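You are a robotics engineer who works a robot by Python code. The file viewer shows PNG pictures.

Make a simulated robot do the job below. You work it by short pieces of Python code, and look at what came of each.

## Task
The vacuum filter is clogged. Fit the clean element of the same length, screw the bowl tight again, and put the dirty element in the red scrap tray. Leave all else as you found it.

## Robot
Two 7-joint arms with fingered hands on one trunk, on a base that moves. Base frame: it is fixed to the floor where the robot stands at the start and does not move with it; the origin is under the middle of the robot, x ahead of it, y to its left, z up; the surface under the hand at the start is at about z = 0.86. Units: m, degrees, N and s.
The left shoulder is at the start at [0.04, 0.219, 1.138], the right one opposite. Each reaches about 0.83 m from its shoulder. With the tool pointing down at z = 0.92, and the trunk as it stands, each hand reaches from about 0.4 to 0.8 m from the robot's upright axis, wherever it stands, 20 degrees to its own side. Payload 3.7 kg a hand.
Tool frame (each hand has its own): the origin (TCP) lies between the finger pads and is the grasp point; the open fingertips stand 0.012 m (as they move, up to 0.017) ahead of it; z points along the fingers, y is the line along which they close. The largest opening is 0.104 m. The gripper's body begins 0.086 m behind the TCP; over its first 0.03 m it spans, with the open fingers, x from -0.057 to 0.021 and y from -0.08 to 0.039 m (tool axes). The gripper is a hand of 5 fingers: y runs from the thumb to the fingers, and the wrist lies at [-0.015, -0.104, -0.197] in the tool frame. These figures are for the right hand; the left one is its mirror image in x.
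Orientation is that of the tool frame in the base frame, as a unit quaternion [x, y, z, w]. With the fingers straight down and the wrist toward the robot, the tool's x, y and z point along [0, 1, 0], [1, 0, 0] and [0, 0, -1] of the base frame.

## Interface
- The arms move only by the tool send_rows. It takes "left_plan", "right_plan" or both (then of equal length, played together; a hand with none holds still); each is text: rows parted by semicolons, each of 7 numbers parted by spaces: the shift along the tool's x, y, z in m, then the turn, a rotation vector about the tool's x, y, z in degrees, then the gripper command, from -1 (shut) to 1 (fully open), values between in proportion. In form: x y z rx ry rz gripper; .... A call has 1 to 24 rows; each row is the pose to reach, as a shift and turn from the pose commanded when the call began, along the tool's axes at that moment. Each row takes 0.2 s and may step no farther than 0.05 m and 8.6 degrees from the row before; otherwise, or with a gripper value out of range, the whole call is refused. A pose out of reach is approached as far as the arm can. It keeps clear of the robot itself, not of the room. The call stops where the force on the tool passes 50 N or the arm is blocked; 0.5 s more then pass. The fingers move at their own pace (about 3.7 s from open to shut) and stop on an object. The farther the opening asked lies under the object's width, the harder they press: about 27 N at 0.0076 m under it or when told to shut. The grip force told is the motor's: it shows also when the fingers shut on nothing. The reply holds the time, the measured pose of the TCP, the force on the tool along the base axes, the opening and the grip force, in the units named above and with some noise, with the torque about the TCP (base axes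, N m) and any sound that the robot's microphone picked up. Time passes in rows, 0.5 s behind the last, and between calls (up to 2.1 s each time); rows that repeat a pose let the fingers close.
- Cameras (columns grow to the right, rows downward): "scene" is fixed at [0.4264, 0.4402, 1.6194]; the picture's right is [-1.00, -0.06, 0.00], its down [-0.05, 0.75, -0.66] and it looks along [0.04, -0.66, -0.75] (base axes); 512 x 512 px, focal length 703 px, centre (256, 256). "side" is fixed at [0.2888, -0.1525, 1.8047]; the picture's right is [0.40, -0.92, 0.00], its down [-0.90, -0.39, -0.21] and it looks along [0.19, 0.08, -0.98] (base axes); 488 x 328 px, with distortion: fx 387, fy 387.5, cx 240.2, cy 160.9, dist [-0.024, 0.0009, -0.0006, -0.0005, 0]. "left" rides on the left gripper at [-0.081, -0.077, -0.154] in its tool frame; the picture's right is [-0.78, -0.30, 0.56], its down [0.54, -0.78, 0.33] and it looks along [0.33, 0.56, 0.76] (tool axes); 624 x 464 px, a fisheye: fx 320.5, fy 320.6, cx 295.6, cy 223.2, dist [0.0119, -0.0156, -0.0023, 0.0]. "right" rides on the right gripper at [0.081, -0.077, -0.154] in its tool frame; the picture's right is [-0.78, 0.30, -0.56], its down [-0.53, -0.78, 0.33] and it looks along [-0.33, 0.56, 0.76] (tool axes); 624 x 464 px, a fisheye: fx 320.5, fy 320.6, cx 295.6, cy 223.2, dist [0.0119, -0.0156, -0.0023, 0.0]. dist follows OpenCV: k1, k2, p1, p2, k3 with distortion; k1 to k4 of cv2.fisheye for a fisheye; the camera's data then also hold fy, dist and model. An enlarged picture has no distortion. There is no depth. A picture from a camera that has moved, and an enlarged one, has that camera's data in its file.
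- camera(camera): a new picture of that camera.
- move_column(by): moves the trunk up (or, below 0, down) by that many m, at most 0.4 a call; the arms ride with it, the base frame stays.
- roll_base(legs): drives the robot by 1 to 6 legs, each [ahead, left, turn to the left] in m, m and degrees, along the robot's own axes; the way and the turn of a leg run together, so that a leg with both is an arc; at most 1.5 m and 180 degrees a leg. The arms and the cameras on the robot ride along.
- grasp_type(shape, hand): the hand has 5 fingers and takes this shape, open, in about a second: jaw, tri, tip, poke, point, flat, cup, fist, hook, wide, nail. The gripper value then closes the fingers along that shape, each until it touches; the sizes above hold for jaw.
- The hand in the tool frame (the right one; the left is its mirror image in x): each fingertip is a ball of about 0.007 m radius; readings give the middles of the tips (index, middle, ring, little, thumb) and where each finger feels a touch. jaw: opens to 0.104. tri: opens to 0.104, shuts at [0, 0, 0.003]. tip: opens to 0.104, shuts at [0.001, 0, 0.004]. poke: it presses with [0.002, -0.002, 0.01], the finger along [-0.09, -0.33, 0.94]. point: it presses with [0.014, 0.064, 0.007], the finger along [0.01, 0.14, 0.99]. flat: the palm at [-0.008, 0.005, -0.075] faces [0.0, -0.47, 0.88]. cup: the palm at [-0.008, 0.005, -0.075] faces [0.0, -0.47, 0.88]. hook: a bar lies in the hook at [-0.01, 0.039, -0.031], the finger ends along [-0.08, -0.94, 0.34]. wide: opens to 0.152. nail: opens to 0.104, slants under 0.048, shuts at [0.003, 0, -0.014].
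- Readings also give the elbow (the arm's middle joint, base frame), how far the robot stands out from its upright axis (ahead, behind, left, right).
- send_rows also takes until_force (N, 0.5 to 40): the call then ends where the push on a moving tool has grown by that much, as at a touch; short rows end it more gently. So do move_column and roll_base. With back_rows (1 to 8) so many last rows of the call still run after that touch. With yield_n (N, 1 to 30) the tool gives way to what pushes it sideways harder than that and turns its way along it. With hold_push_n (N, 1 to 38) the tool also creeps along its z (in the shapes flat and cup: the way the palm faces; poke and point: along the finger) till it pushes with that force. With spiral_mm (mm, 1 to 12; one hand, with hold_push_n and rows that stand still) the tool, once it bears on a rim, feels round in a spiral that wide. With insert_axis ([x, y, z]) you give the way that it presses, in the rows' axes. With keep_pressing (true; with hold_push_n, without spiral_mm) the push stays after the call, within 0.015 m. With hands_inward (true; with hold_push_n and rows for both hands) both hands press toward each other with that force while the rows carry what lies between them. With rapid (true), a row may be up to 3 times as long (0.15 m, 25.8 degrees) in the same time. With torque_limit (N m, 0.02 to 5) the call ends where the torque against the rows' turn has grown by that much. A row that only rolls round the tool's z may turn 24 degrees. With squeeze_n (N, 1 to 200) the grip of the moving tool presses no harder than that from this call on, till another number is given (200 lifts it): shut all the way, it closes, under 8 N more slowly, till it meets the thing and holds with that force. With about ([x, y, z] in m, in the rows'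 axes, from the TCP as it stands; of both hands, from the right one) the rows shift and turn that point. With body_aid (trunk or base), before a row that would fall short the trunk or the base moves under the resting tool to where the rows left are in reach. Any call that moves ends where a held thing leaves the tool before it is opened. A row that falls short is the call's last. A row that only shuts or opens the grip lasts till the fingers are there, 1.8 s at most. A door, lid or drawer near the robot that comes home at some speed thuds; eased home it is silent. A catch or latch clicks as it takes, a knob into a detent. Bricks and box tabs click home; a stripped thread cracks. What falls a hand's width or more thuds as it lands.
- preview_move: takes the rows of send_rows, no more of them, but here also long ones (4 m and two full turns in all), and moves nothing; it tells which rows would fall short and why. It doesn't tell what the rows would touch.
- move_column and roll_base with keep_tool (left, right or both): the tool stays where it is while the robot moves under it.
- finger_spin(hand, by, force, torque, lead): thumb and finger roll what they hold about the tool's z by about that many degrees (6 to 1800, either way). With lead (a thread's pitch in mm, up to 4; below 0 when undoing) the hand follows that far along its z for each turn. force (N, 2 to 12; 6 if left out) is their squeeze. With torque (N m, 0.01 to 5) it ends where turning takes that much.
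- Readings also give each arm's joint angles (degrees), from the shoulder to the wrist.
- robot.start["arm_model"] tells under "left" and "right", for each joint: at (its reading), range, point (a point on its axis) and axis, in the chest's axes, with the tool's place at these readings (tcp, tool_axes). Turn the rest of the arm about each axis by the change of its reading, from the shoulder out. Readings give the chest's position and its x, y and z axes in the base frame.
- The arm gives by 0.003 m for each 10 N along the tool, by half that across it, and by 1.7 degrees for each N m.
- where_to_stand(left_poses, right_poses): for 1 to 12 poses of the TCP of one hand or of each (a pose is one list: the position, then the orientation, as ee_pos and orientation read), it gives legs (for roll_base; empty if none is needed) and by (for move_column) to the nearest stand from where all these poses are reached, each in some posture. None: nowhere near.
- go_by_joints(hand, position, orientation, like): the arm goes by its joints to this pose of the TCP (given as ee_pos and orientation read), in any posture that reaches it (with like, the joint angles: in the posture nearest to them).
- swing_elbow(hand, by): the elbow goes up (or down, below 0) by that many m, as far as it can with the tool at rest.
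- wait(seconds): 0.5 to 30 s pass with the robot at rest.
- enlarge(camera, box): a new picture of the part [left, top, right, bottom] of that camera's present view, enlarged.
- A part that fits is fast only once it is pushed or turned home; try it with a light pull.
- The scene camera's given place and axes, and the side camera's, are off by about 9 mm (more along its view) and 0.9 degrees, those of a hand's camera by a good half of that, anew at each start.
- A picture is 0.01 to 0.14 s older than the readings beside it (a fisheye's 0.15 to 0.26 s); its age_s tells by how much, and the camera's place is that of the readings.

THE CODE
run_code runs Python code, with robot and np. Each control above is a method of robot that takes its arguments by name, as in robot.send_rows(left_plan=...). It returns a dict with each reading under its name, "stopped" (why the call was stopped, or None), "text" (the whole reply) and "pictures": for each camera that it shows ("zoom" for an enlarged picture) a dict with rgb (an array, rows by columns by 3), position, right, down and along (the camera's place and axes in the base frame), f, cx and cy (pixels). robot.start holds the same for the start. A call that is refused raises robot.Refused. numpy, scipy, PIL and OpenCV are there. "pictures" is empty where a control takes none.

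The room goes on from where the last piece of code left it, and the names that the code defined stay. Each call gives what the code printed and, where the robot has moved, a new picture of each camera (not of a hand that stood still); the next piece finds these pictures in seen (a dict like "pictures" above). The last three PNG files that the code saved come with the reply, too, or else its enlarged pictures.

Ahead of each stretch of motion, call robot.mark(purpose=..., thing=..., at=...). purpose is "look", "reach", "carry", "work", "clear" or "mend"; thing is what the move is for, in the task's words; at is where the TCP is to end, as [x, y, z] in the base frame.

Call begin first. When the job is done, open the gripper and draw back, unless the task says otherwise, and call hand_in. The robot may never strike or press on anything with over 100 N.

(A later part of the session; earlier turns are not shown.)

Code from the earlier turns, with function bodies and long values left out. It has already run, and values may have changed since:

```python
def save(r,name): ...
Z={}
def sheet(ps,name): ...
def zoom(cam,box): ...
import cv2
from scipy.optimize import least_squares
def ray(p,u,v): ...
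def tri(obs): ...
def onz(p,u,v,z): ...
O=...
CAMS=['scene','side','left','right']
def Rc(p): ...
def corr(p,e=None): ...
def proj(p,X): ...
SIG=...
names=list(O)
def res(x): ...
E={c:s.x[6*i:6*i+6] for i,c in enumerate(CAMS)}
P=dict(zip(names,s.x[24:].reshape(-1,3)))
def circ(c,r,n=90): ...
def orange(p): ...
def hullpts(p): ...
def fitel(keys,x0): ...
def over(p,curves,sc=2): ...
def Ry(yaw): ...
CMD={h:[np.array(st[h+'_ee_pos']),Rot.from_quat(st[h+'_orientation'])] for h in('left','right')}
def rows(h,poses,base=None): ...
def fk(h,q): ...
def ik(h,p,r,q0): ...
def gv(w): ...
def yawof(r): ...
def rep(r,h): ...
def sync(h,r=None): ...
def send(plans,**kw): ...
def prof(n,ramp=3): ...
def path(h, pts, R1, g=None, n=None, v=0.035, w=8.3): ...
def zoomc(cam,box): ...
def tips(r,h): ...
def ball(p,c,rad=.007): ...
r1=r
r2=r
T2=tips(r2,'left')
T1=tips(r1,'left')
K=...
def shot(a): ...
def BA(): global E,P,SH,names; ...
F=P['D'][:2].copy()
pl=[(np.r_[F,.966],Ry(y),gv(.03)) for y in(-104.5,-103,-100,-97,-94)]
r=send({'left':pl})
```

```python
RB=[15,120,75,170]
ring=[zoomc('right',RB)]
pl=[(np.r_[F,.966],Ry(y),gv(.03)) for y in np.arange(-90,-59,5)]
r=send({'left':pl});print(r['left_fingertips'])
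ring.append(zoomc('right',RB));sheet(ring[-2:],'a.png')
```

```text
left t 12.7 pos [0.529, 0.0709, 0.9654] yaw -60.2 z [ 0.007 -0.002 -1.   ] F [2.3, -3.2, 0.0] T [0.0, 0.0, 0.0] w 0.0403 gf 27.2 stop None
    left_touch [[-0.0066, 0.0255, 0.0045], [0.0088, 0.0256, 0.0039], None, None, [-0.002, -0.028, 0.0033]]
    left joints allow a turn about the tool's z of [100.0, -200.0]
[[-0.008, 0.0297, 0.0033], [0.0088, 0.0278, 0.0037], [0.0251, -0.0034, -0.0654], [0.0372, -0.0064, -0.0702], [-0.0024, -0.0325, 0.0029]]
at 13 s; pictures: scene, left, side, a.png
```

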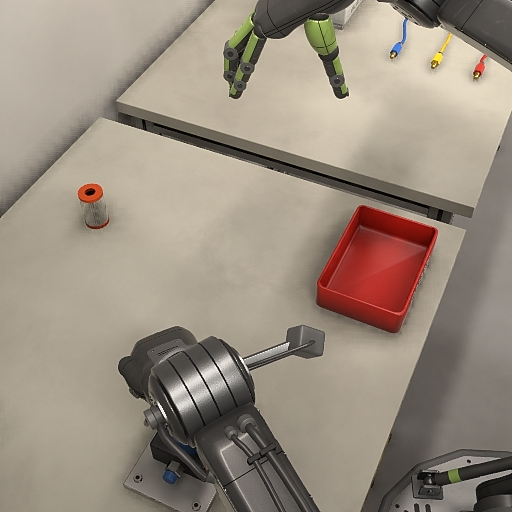

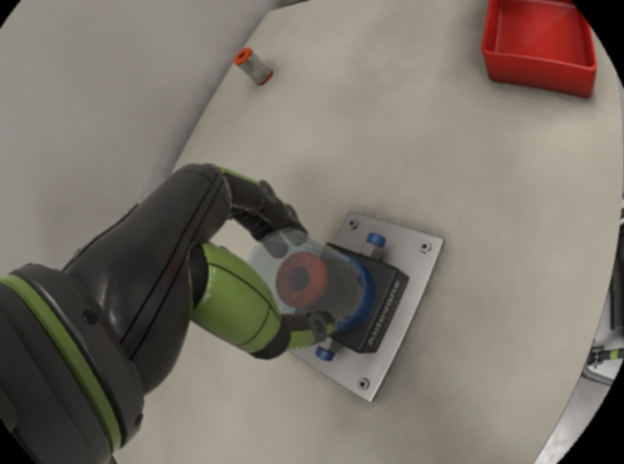

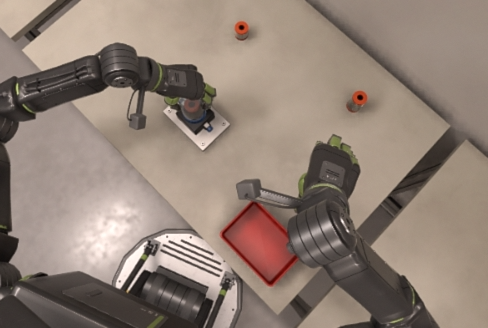

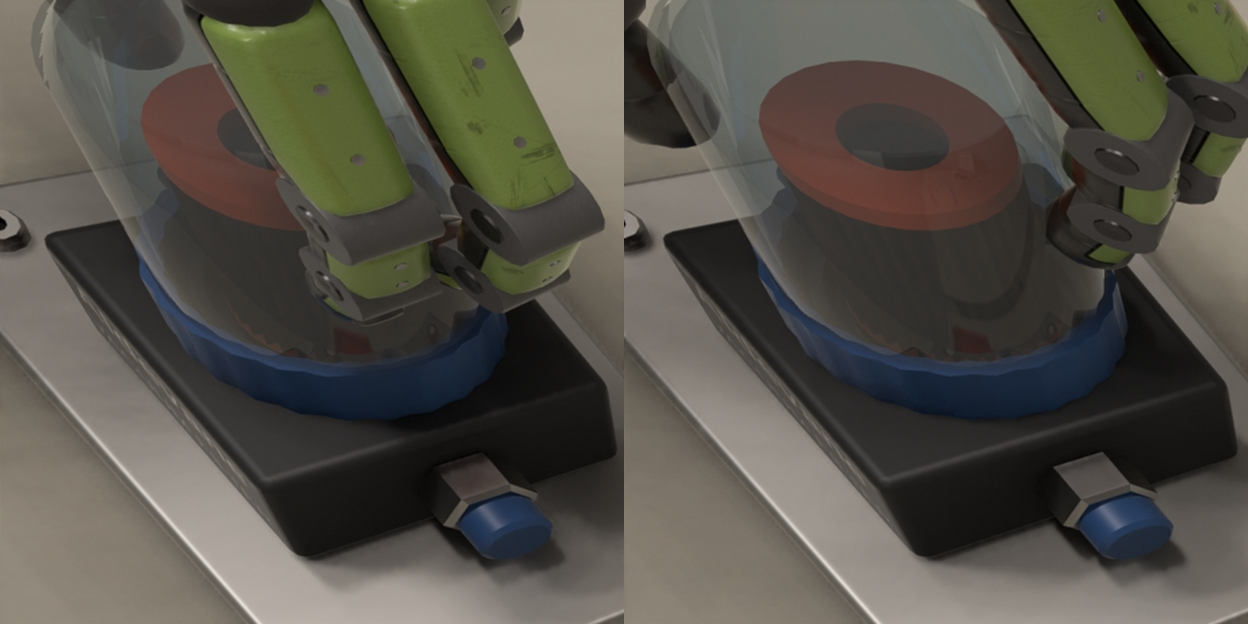

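```python
def twist(h,y0,y1,z0,z1,g,n,xy=None,ramp=1):
    xy=F if xy is None else xy
    return [(np.r_[xy,z0+(z1-z0)*s],Ry(y0+(y1-y0)*s),g) for s in prof(n,ramp)]
pl=twist('left',-60,110,.966,.969,gv(.03),21)
print(robot.preview_move(left_plan=rows('left',pl))['text'])
r=send({'left':pl});print(r['left_fingertips'],r['left_joint angles'])
ring.append(zoomc('right',RB));sheet(ring[-2:],'a.png')
```

```text
every row is in reach
left fingertips at the last pose, as now bent (base frame): [[0.526, 0.104, 0.965], [0.51, 0.098, 0.965], [0.506, 0.061, 1.035], [0.495, 0.056, 1.039], [0.542, 0.045, 0.966]]
left t 17.3 pos [0.5295, 0.0746, 0.9673] yaw 109.9 z [ 0.01   0.002 -1.   ] F [3.9, 2.7, -2.9] T [0.03, 0.01, -0.08] w 0.0401 gf 27.0 stop None
    left_touch [[-0.0063, 0.0246, 0.004], [0.0077, 0.0251, 0.0039], None, None, [0.0009, -0.0281, 0.0026]]
    left joints allow a turn about the tool's z of [270.0, -30.0]
[[-0.0095, 0.0284, 0.0036], [0.0088, 0.0278, 0.0037], [0.0251, -0.0034, -0.0654], [0.0372, -0.0064, -0.0702], [0.0007, -0.0329, 0.0033]] [104.1, -2.6, -113.1, 53.5, 102.7, -114.8, 159.3]
at 17 s; pictures: scene, left, side, a.png
```

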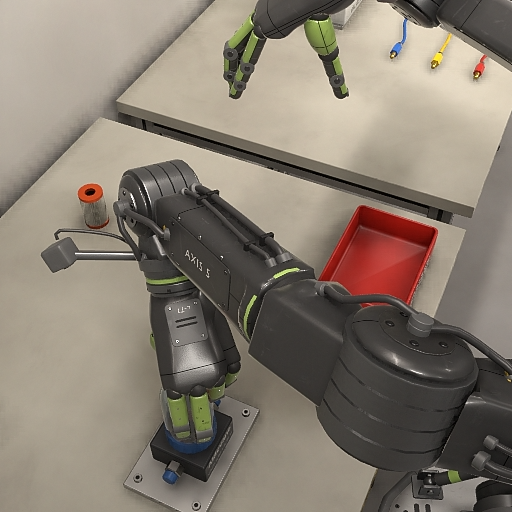

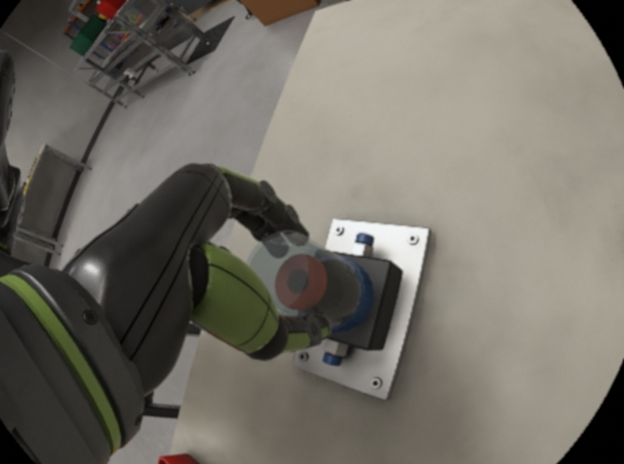

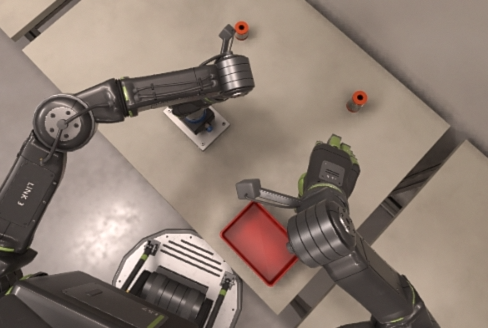

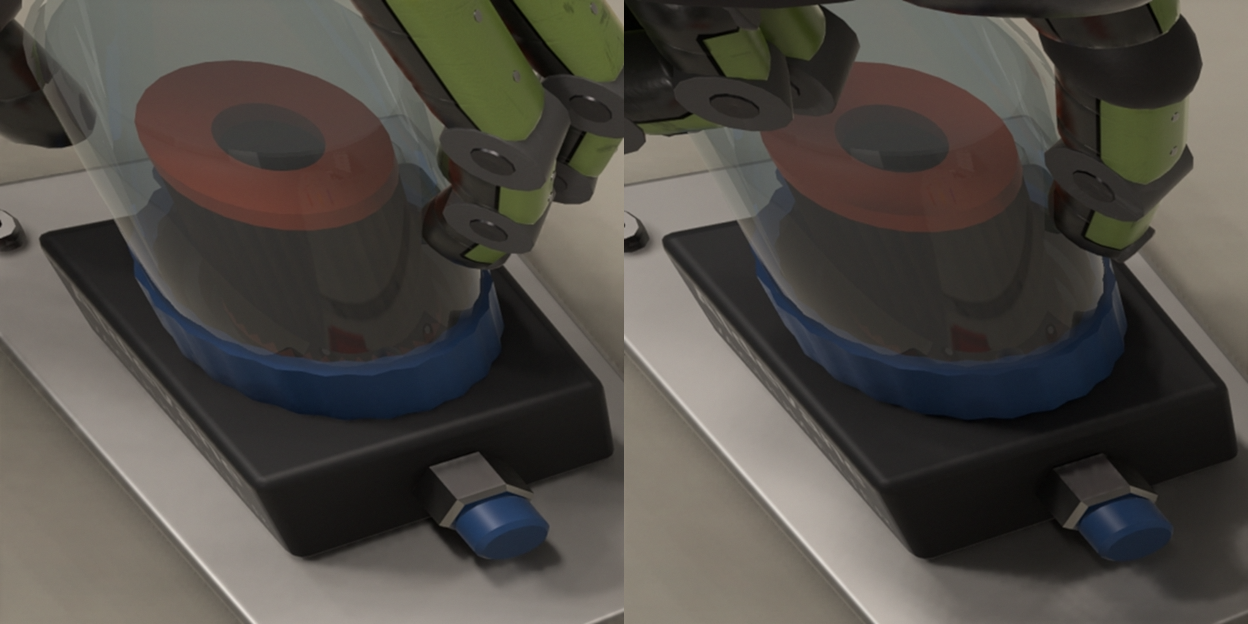

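```python
r3=r
Z['l3']=zoomc('left',[240,195,450,405]);Z['s3']=zoomc('scene',[115,355,275,512])
cs=[(circ([*F,.906],.028),'lime'),(circ([*F,.924],.028),'magenta')]
over(Z['l3'],cs).save('a.png');over(Z['l2'],cs).save('b.png');sheet([Z['sf'],Z['s3']],'c.png')
for k in('s1','s2','s3','s4','D'): print(k,proj(corr(Z['l3']),P[k])*2)
```

```text
s1 [[340.5408 841.5051]]
s2 [[ 736.7463 1037.7704]]
s3 [[529.3148 183.1616]]
s4 [[919.9157 241.3218]]
D [[322.305  448.2058]]
at 17 s; pictures: a.png, b.png, c.png
```

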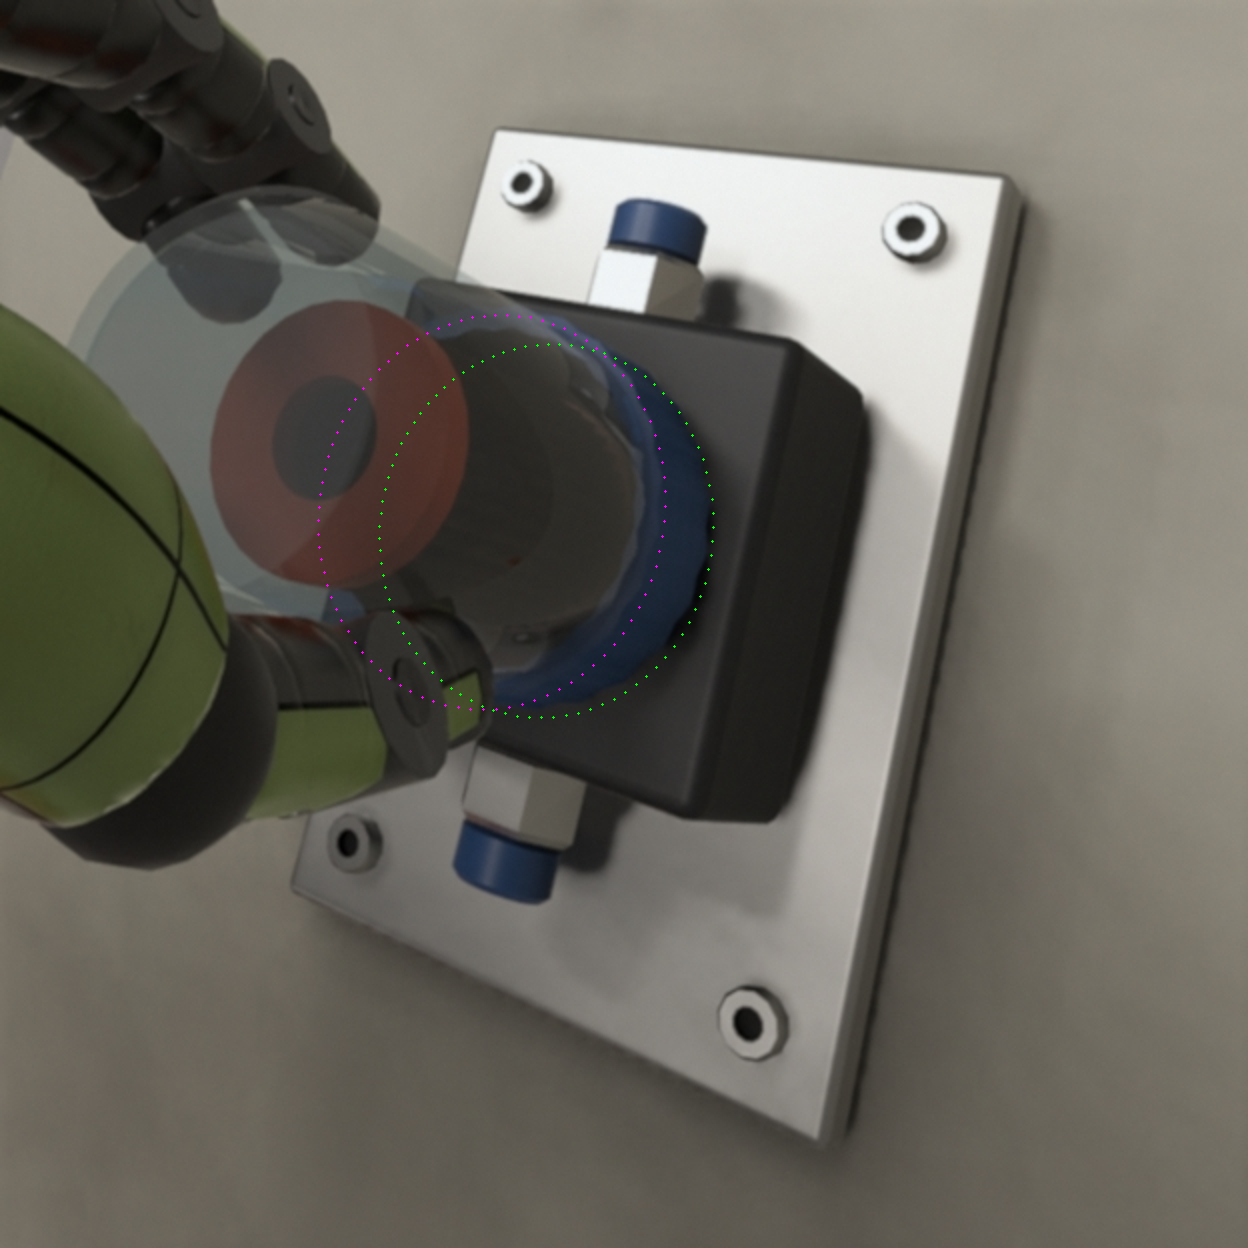

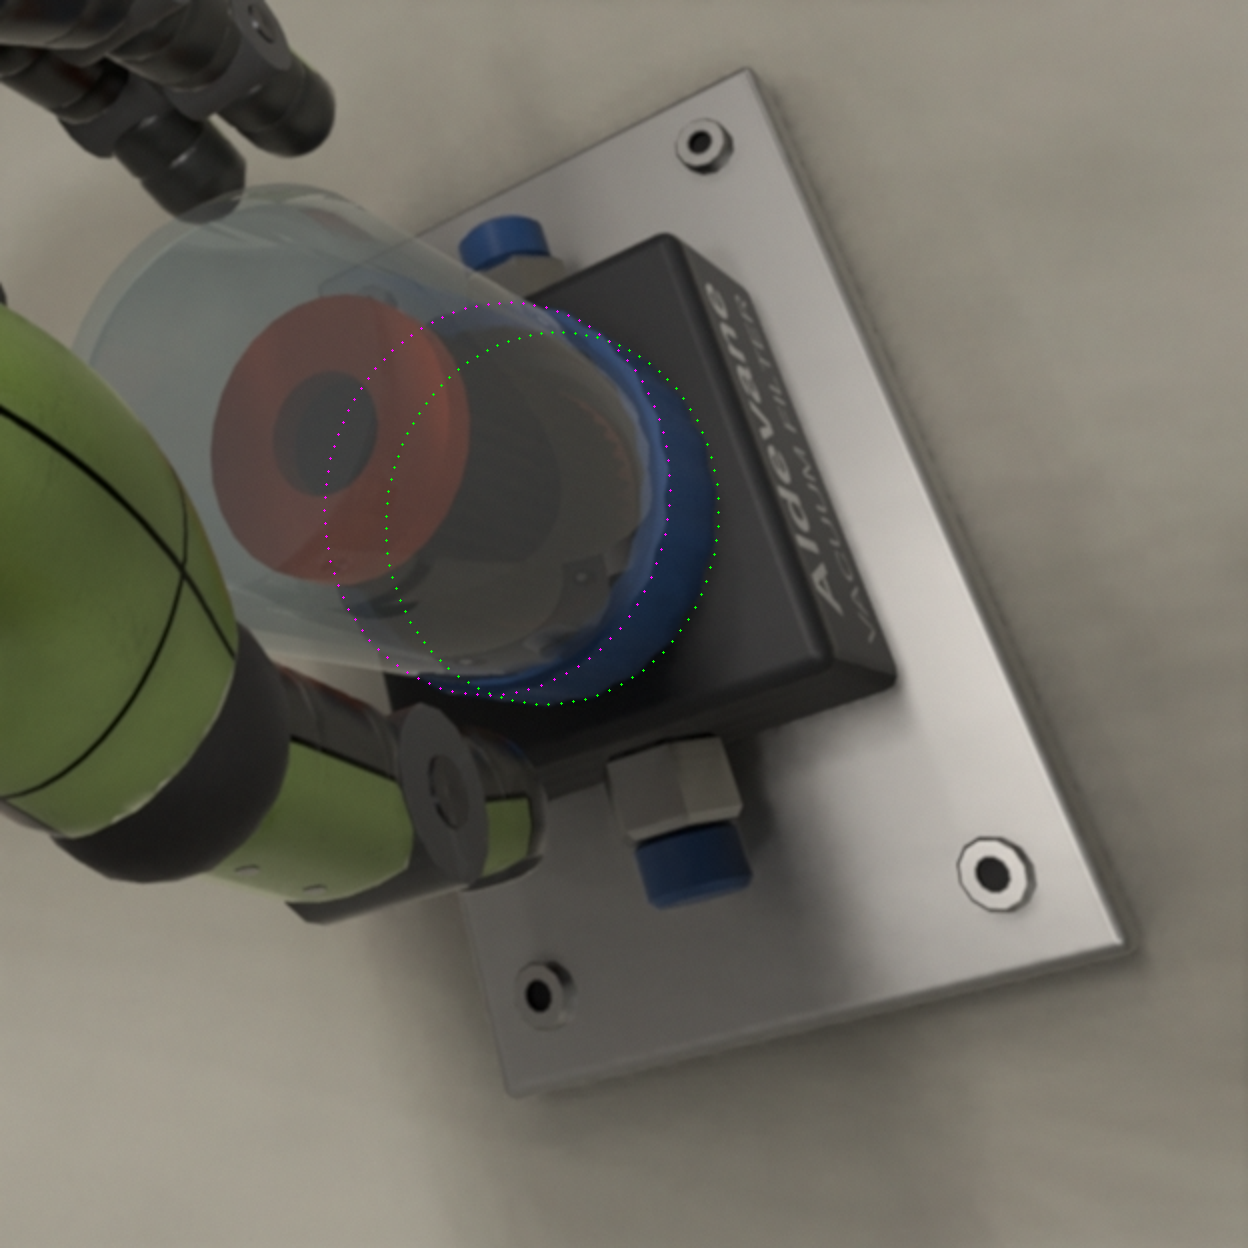

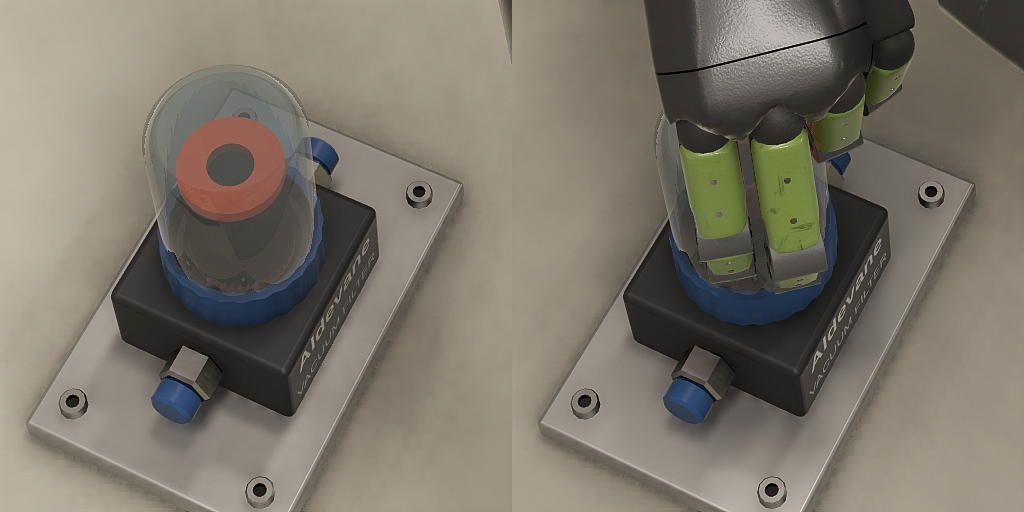

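```python
def rewind(y0,y1,z0,z1,gs=gv(.03)):
    go=gv(.068);pl=[(np.r_[F,z0],Ry(y0),go)]
    pl+=[(np.r_[F,z1],Ry(y0+(y1-y0)*s),go) for s in prof(16,2)]
    pl+=[(np.r_[F,z1],Ry(y1),gs)]
    return send({'left':pl})
r=rewind(110,-105,.969,.9665);print(r['left_joint angles'])
if r['stopped'] is None and r['left_gripper_force']>15 and np.linalg.norm(r['left_wrist_force'])<10:
    pl=twist('left',-105,95,.9665,.970,gv(.03),24)
    r=send({'left':pl});print(r['left_fingertips'],r['left_joint angles'])
ring.append(zoomc('right',RB));sheet(ring[-2:],'a.png')
```

```text
left t 24.0 pos [0.5282, 0.0736, 0.9664] yaw -105.2 z [ 0.006  0.001 -1.   ] F [-0.9, -1.4, -0.3] T [-0.03, -0.01, 0.04] w 0.0421 gf 27.4 stop None
    left_touch [[-0.0082, 0.0262, 0.0049], [0.0073, 0.0275, 0.0039], None, None, [0.0006, -0.0268, 0.0032]]
    left joints allow a turn about the tool's z of [50.0, -240.0]
[92.3, 27.4, -89.3, 68.1, 124.9, -76.7, -67.9]
left t 29.1 pos [0.5287, 0.0723, 0.9676] yaw 94.9 z [-0.002  0.002 -1.   ] F [1.4, -2.6, -3.7] T [-0.05, 0.0, -0.01] w 0.0397 gf 27.0 stop None
    left_touch [[-0.008, 0.0247, 0.0046], [0.0077, 0.0258, 0.0042], None, None, [0.0001, -0.0278, 0.0033]]
    left joints allow a turn about the tool's z of [250.0, -40.0]
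[[-0.0103, 0.0288, 0.0044], [0.0079, 0.0301, 0.0049], [0.0251, -0.0042, -0.0661], [0.0365, -0.0052, -0.0711], [-0.0004, -0.0325, 0.0033]] [106.0, 0.2, -112.7, 63.2, 97.3, -110.8, 150.7]
at 29 s; pictures: scene, left, side, a.png
```

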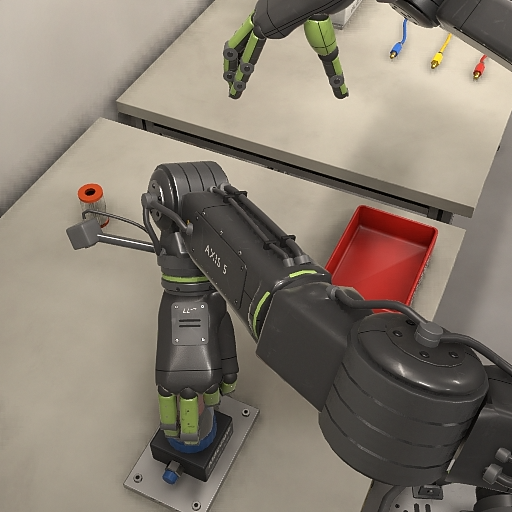

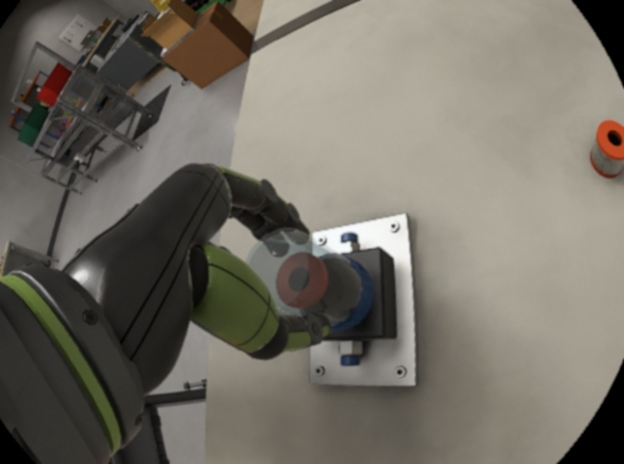

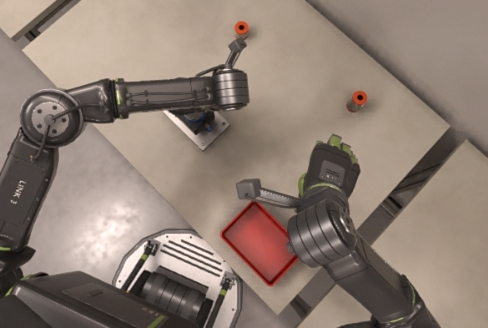

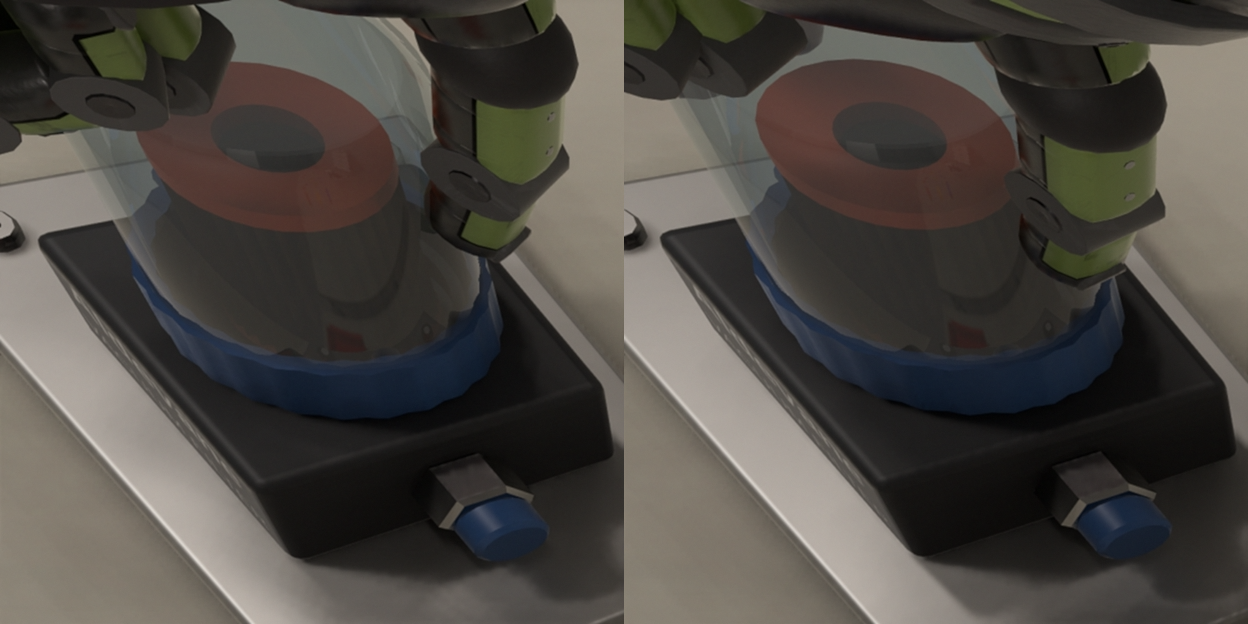

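```python
r=rewind(95,-105,.970,.967);print(r['left_joint angles'])
if r['stopped'] is None and r['left_gripper_force']>15 and np.linalg.norm(r['left_wrist_force'])<10:
    pl=twist('left',-105,95,.967,.971,gv(.03),24)
    r=send({'left':pl});print(r['left_fingertips'],r['left_joint angles'])
ring.append(zoomc('right',RB));sheet(ring[-2:],'a.png')
```

```text
left t 34.9 pos [0.5276, 0.0733, 0.9674] yaw -105.2 z [ 0.003  0.006 -1.   ] F [-1.2, -1.6, 0.3] T [0.02, 0.04, 0.01] w 0.0435 gf 26.6 stop None
    left_touch [[-0.0069, 0.0271, 0.0042], [0.0078, 0.0278, 0.0042], None, None, [0.0001, -0.0259, 0.0035]]
    left joints allow a turn about the tool's z of [50.0, -240.0]
[93.8, 27.2, -91.5, 67.7, 126.8, -76.3, -68.5]
left t 40.0 pos [0.5289, 0.0734, 0.9693] yaw 94.9 z [ 0.006 -0.002 -1.   ] F [2.0, -3.5, -5.7] T [-0.08, -0.02, -0.05] w 0.0405 gf 26.6 stop None
    left_touch [[-0.0081, 0.0264, 0.0045], [0.0076, 0.0273, 0.0044], None, None, [0.0007, -0.0265, 0.0034]]
    left joints allow a turn about the tool's z of [250.0, -40.0]
[[-0.009, 0.0289, 0.0039], [0.0082, 0.0313, 0.0034], [0.0249, -0.0051, -0.065], [0.0371, -0.0055, -0.0713], [0.0007, -0.0324, 0.0028]] [108.0, -0.3, -115.7, 63.6, 100.2, -108.6, 150.7]
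at 40 s; pictures: scene, side, a.png
```

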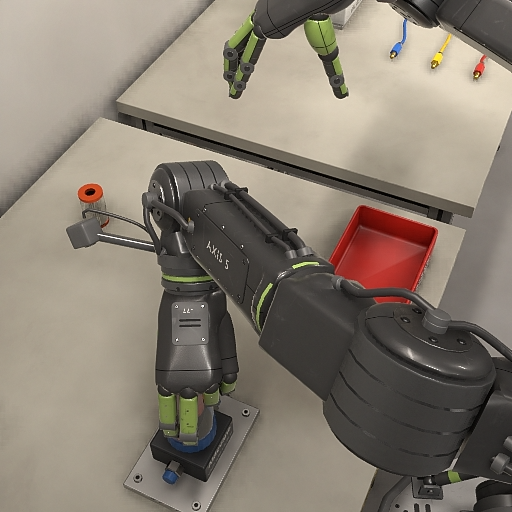

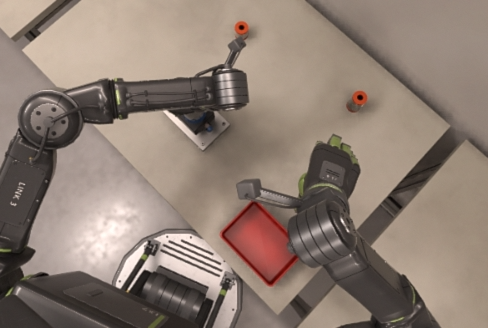

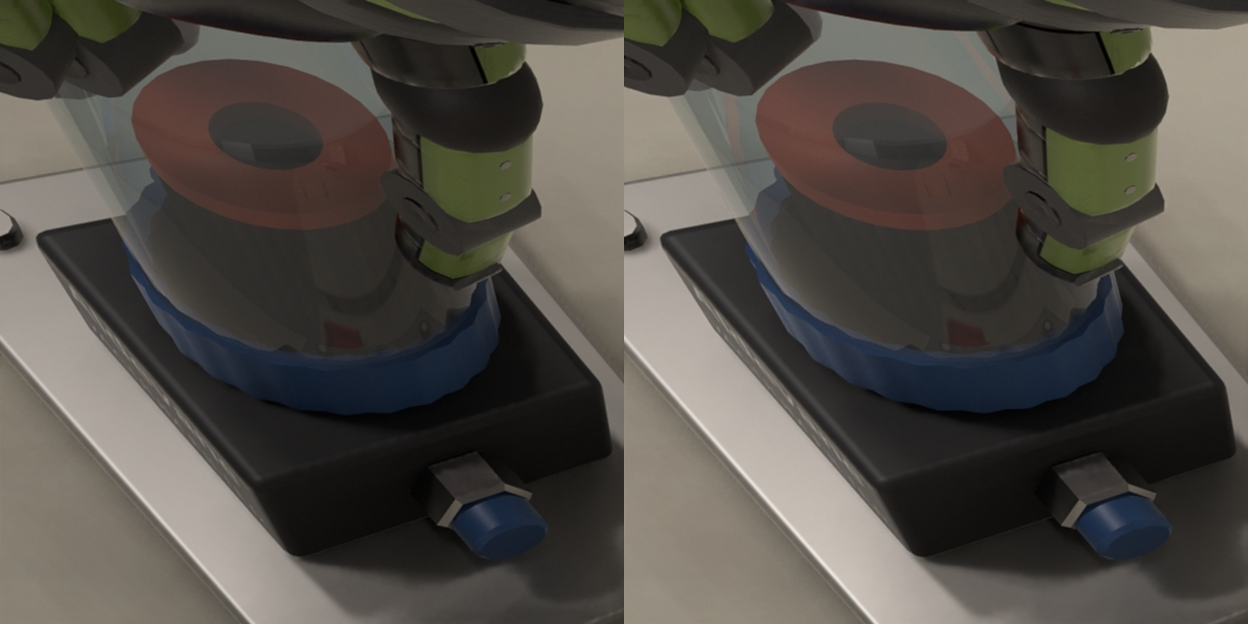

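```python
r=rewind(95,-105,.971,.968);print(r['left_joint angles'])
if r['stopped'] is None and r['left_gripper_force']>15 and np.linalg.norm(r['left_wrist_force'])<10:
    pl=twist('left',-105,95,.968,.972,gv(.03),24)
    r=send({'left':pl});print(r['left_fingertips'],r['left_joint angles'])
ring.append(zoomc('right',RB));sheet(ring[-2:],'a.png')
```

```text
left t 46.6 pos [0.5284, 0.0743, 0.9686] yaw -105.1 z [ 0.008 -0.001 -1.   ] F [0.0, -0.6, 0.1] T [0.09, 0.03, -0.01] w 0.0426 gf 27.3 stop None
    left_touch [[-0.0092, 0.0271, 0.0043], [0.0068, 0.0275, 0.0038], None, None, [0.0006, -0.0267, 0.0024]]
    left joints allow a turn about the tool's z of [50.0, -240.0]
[94.2, 27.3, -92.0, 67.9, 127.3, -75.8, -68.7]
left t 51.7 pos [0.5285, 0.0723, 0.9702] yaw 94.9 z [ 0.    -0.004 -1.   ] F [-1.0, -2.9, -6.1] T [-0.1, -0.01, -0.07] w 0.041 gf 27.1 stop None
    left_touch [[-0.0086, 0.0267, 0.0039], [0.0068, 0.0265, 0.0036], None, None, [-0.0023, -0.0268, 0.0033]]
    left joints allow a turn about the tool's z of [250.0, -40.0]
[[-0.0097, 0.0312, 0.004], [0.0088, 0.0306, 0.0047], [0.0245, -0.0039, -0.0651], [0.037, -0.0058, -0.07], [-0.0007, -0.0311, 0.0027]] [108.7, -0.6, -116.9, 63.7, 101.6, -108.0, 150.4]
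at 52 s; pictures: scene, side, a.png
```

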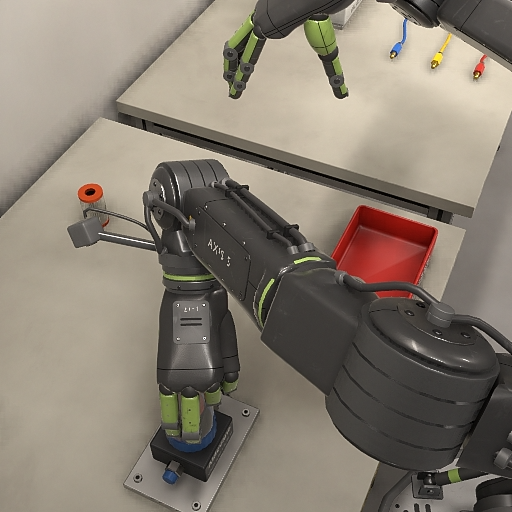

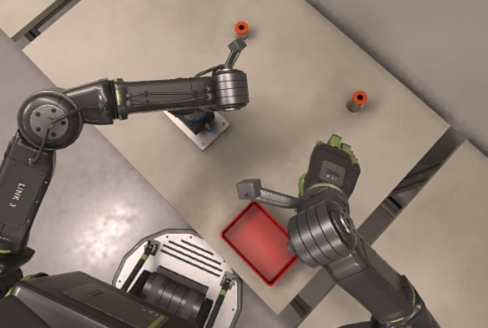

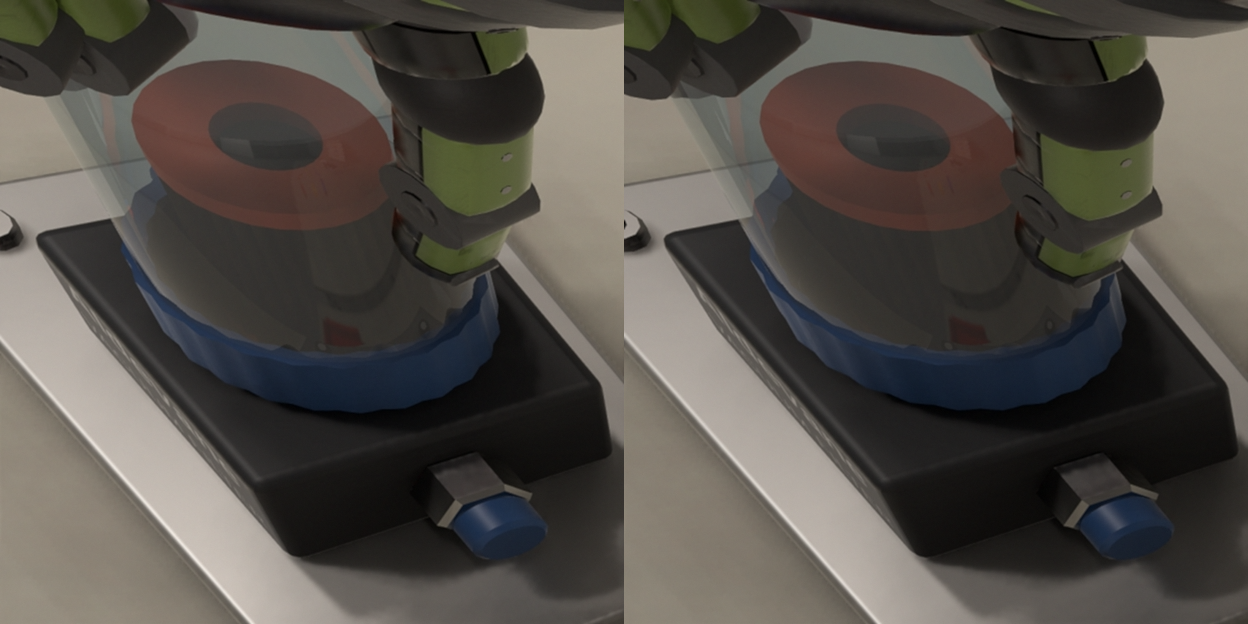

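```python
def blue_bottom(p):
    a=p['rgb'].astype(float);m=(a[...,2]-a[...,0]);m=cv2.GaussianBlur(m,(0,0),1)
    out=[]
    for x in range(215,275):
        col=m[295:340,x];th=col[:15].max()*.4+col[-4:].mean()*.6;i=np.nonzero(col>th)[0].max()
        out.append(295+i+(col[i]-th)/(col[i]-col[min(i+1,44)]+1e-9))
    return np.mean(out)
SB=[115,355,275,512]
Z['s4']=zoomc('scene',SB)
pxmm=(proj(corr(Z['sf']),[*(F+[0,.028]),.906])-proj(corr(Z['sf']),[*(F+[0,.028]),.907]))[0,1]
b0=blue_bottom(Z['sf'])
print(pxmm,[(b0-blue_bottom(Z[k]))/pxmm for k in('s3','s4')])
sheet([Z['sf'],Z['s4']],'a.png')
```

```text
1.3293247662995782 [np.float64(1.0594243184673213), np.float64(4.316292714097336)]
at 52 s; pictures: a.png
```

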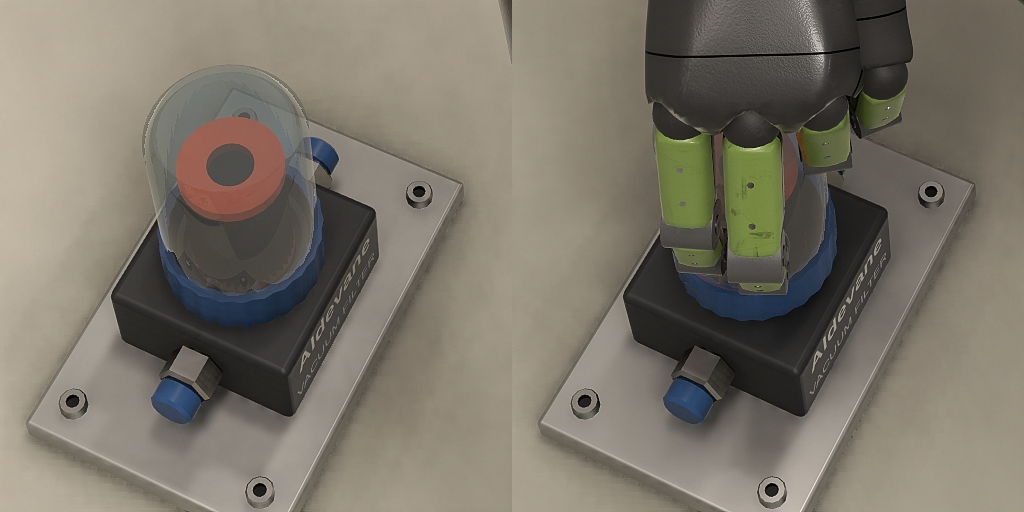

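```python
r=rewind(95,-105,.972,.969);print(r['left_joint angles'])
if r['stopped'] is None and r['left_gripper_force']>15 and np.linalg.norm(r['left_wrist_force'])<10:
    pl=twist('left',-105,95,.969,.973,gv(.03),24)
    r=send({'left':pl});print(r['left_fingertips'],r['left_joint angles'])
ring.append(zoomc('right',RB));sheet(ring[-2:],'a.png')
def rise(): 
    p=zoomc('scene',SB);sheet([Z['sf'],p],'b.png');return (b0-blue_bottom(p))/pxmm
print(rise())
```

```text
left t 58.3 pos [0.529, 0.0737, 0.9674] yaw -105.3 z [ 0.003  0.004 -1.   ] F [-0.5, -0.2, -0.3] T [0.07, 0.01, 0.02] w 0.0428 gf 27.0 stop None
    left_touch [[-0.0083, 0.0266, 0.0042], [0.0075, 0.0273, 0.0035], None, None, [0.0002, -0.0274, 0.0022]]
    left joints allow a turn about the tool's z of [50.0, -240.0]
[94.0, 27.1, -91.6, 67.5, 127.0, -76.4, -68.7]
left t 63.5 pos [0.5292, 0.0739, 0.9712] yaw 94.9 z [ 0.006 -0.002 -1.   ] F [3.3, -3.1, -5.3] T [-0.04, -0.01, 0.0] w 0.0404 gf 27.4 stop None
    left_touch [[-0.0086, 0.0264, 0.0038], [0.0079, 0.0266, 0.0037], None, None, [0.0015, -0.0284, 0.0028]]
    left joints allow a turn about the tool's z of [250.0, -40.0]
[[-0.0082, 0.0296, 0.0041], [0.0096, 0.0292, 0.0035], [0.0262, -0.0056, -0.0646], [0.0376, -0.0064, -0.0703], [0.0003, -0.0316, 0.0035]] [108.9, -0.6, -117.0, 63.9, 101.6, -107.9, 150.5]
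5.408119582909784
at 63 s; pictures: scene, side, a.png, b.png
```

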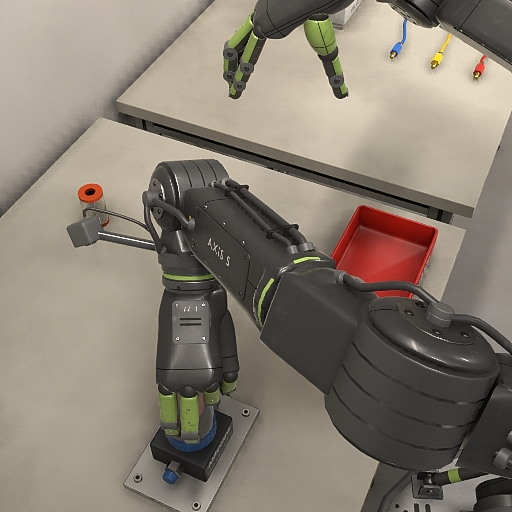

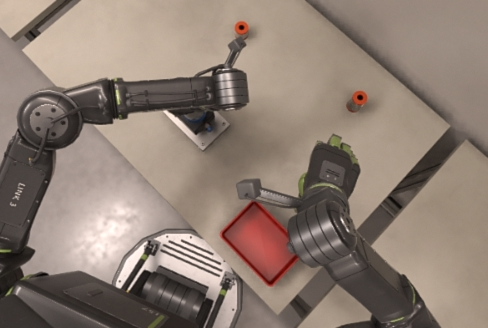

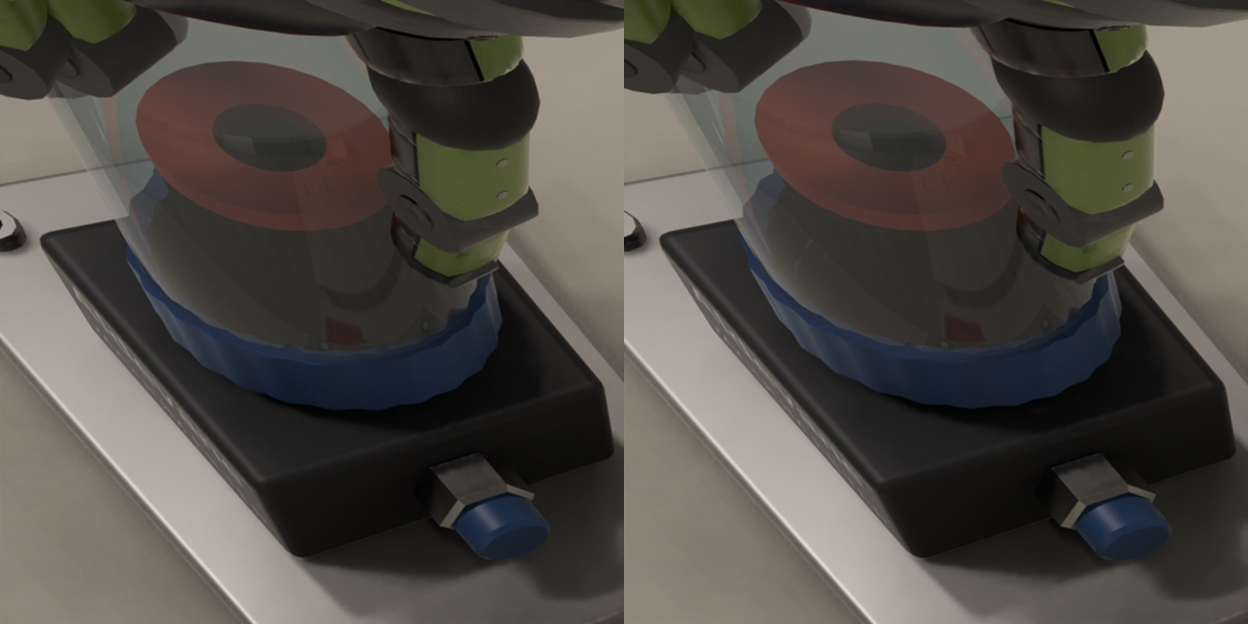

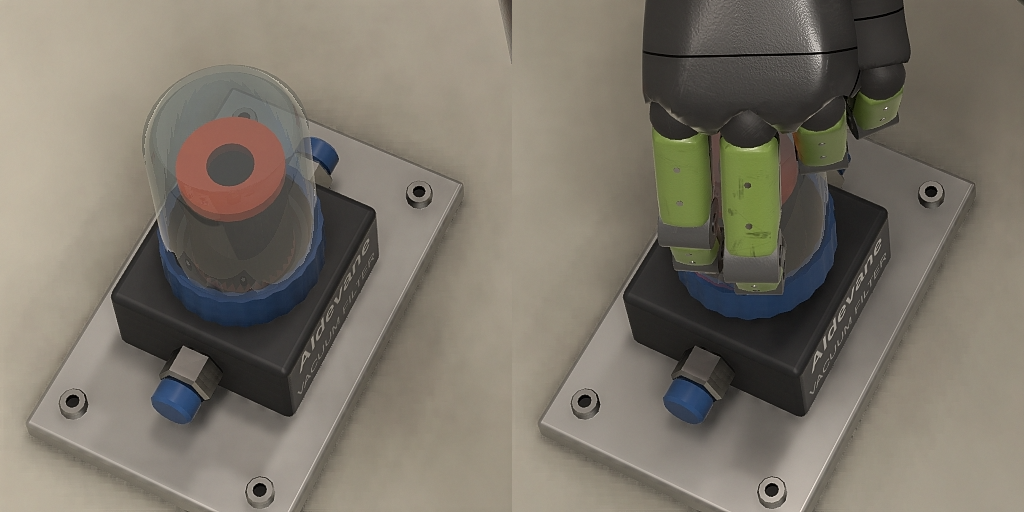

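```python
r=rewind(95,-105,.973,.970);print(r['left_joint angles'])
if r['stopped'] is None and r['left_gripper_force']>15 and np.linalg.norm(r['left_wrist_force'])<10:
    pl=twist('left',-105,95,.970,.974,gv(.03),24)
    r=send({'left':pl});print(r['left_fingertips'],r['left_joint angles'])
ring.append(zoomc('right',RB));sheet(ring[-2:],'a.png')
print(rise())
```

```text
left t 70.0 pos [0.5263, 0.0747, 0.9694] yaw -105.2 z [ 0.002 -0.    -1.   ] F [-1.8, -2.5, -0.1] T [0.03, -0.02, -0.01] w 0.0425 gf 27.1 stop None
    left_touch [[-0.0074, 0.0266, 0.0035], [0.0078, 0.0268, 0.0038], None, None, [0.0002, -0.0267, 0.0025]]
    left joints allow a turn about the tool's z of [50.0, -240.0]
[93.7, 27.2, -91.2, 67.7, 126.7, -76.4, -68.3]
left t 75.2 pos [0.5276, 0.075, 0.9734] yaw 94.7 z [ 0.002  0.004 -1.   ] F [0.0, -1.1, -0.4] T [-0.03, 0.03, -0.01] w 0.041 gf 26.9 stop None
    left_touch [[-0.0073, 0.0258, 0.0048], [0.0086, 0.0268, 0.0035], None, None, [0.0, -0.0273, 0.0032]]
    left joints allow a turn about the tool's z of [250.0, -40.0]
[[-0.0082, 0.0296, 0.0041], [0.0093, 0.0306, 0.0042], [0.0248, -0.0041, -0.0663], [0.0365, -0.0046, -0.0714], [0.0, -0.0317, 0.0032]] [109.6, -1.3, -118.3, 63.2, 102.8, -107.7, 149.7]
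9.009594028850398
at 75 s; pictures: scene, left, side, a.png, b.png
```

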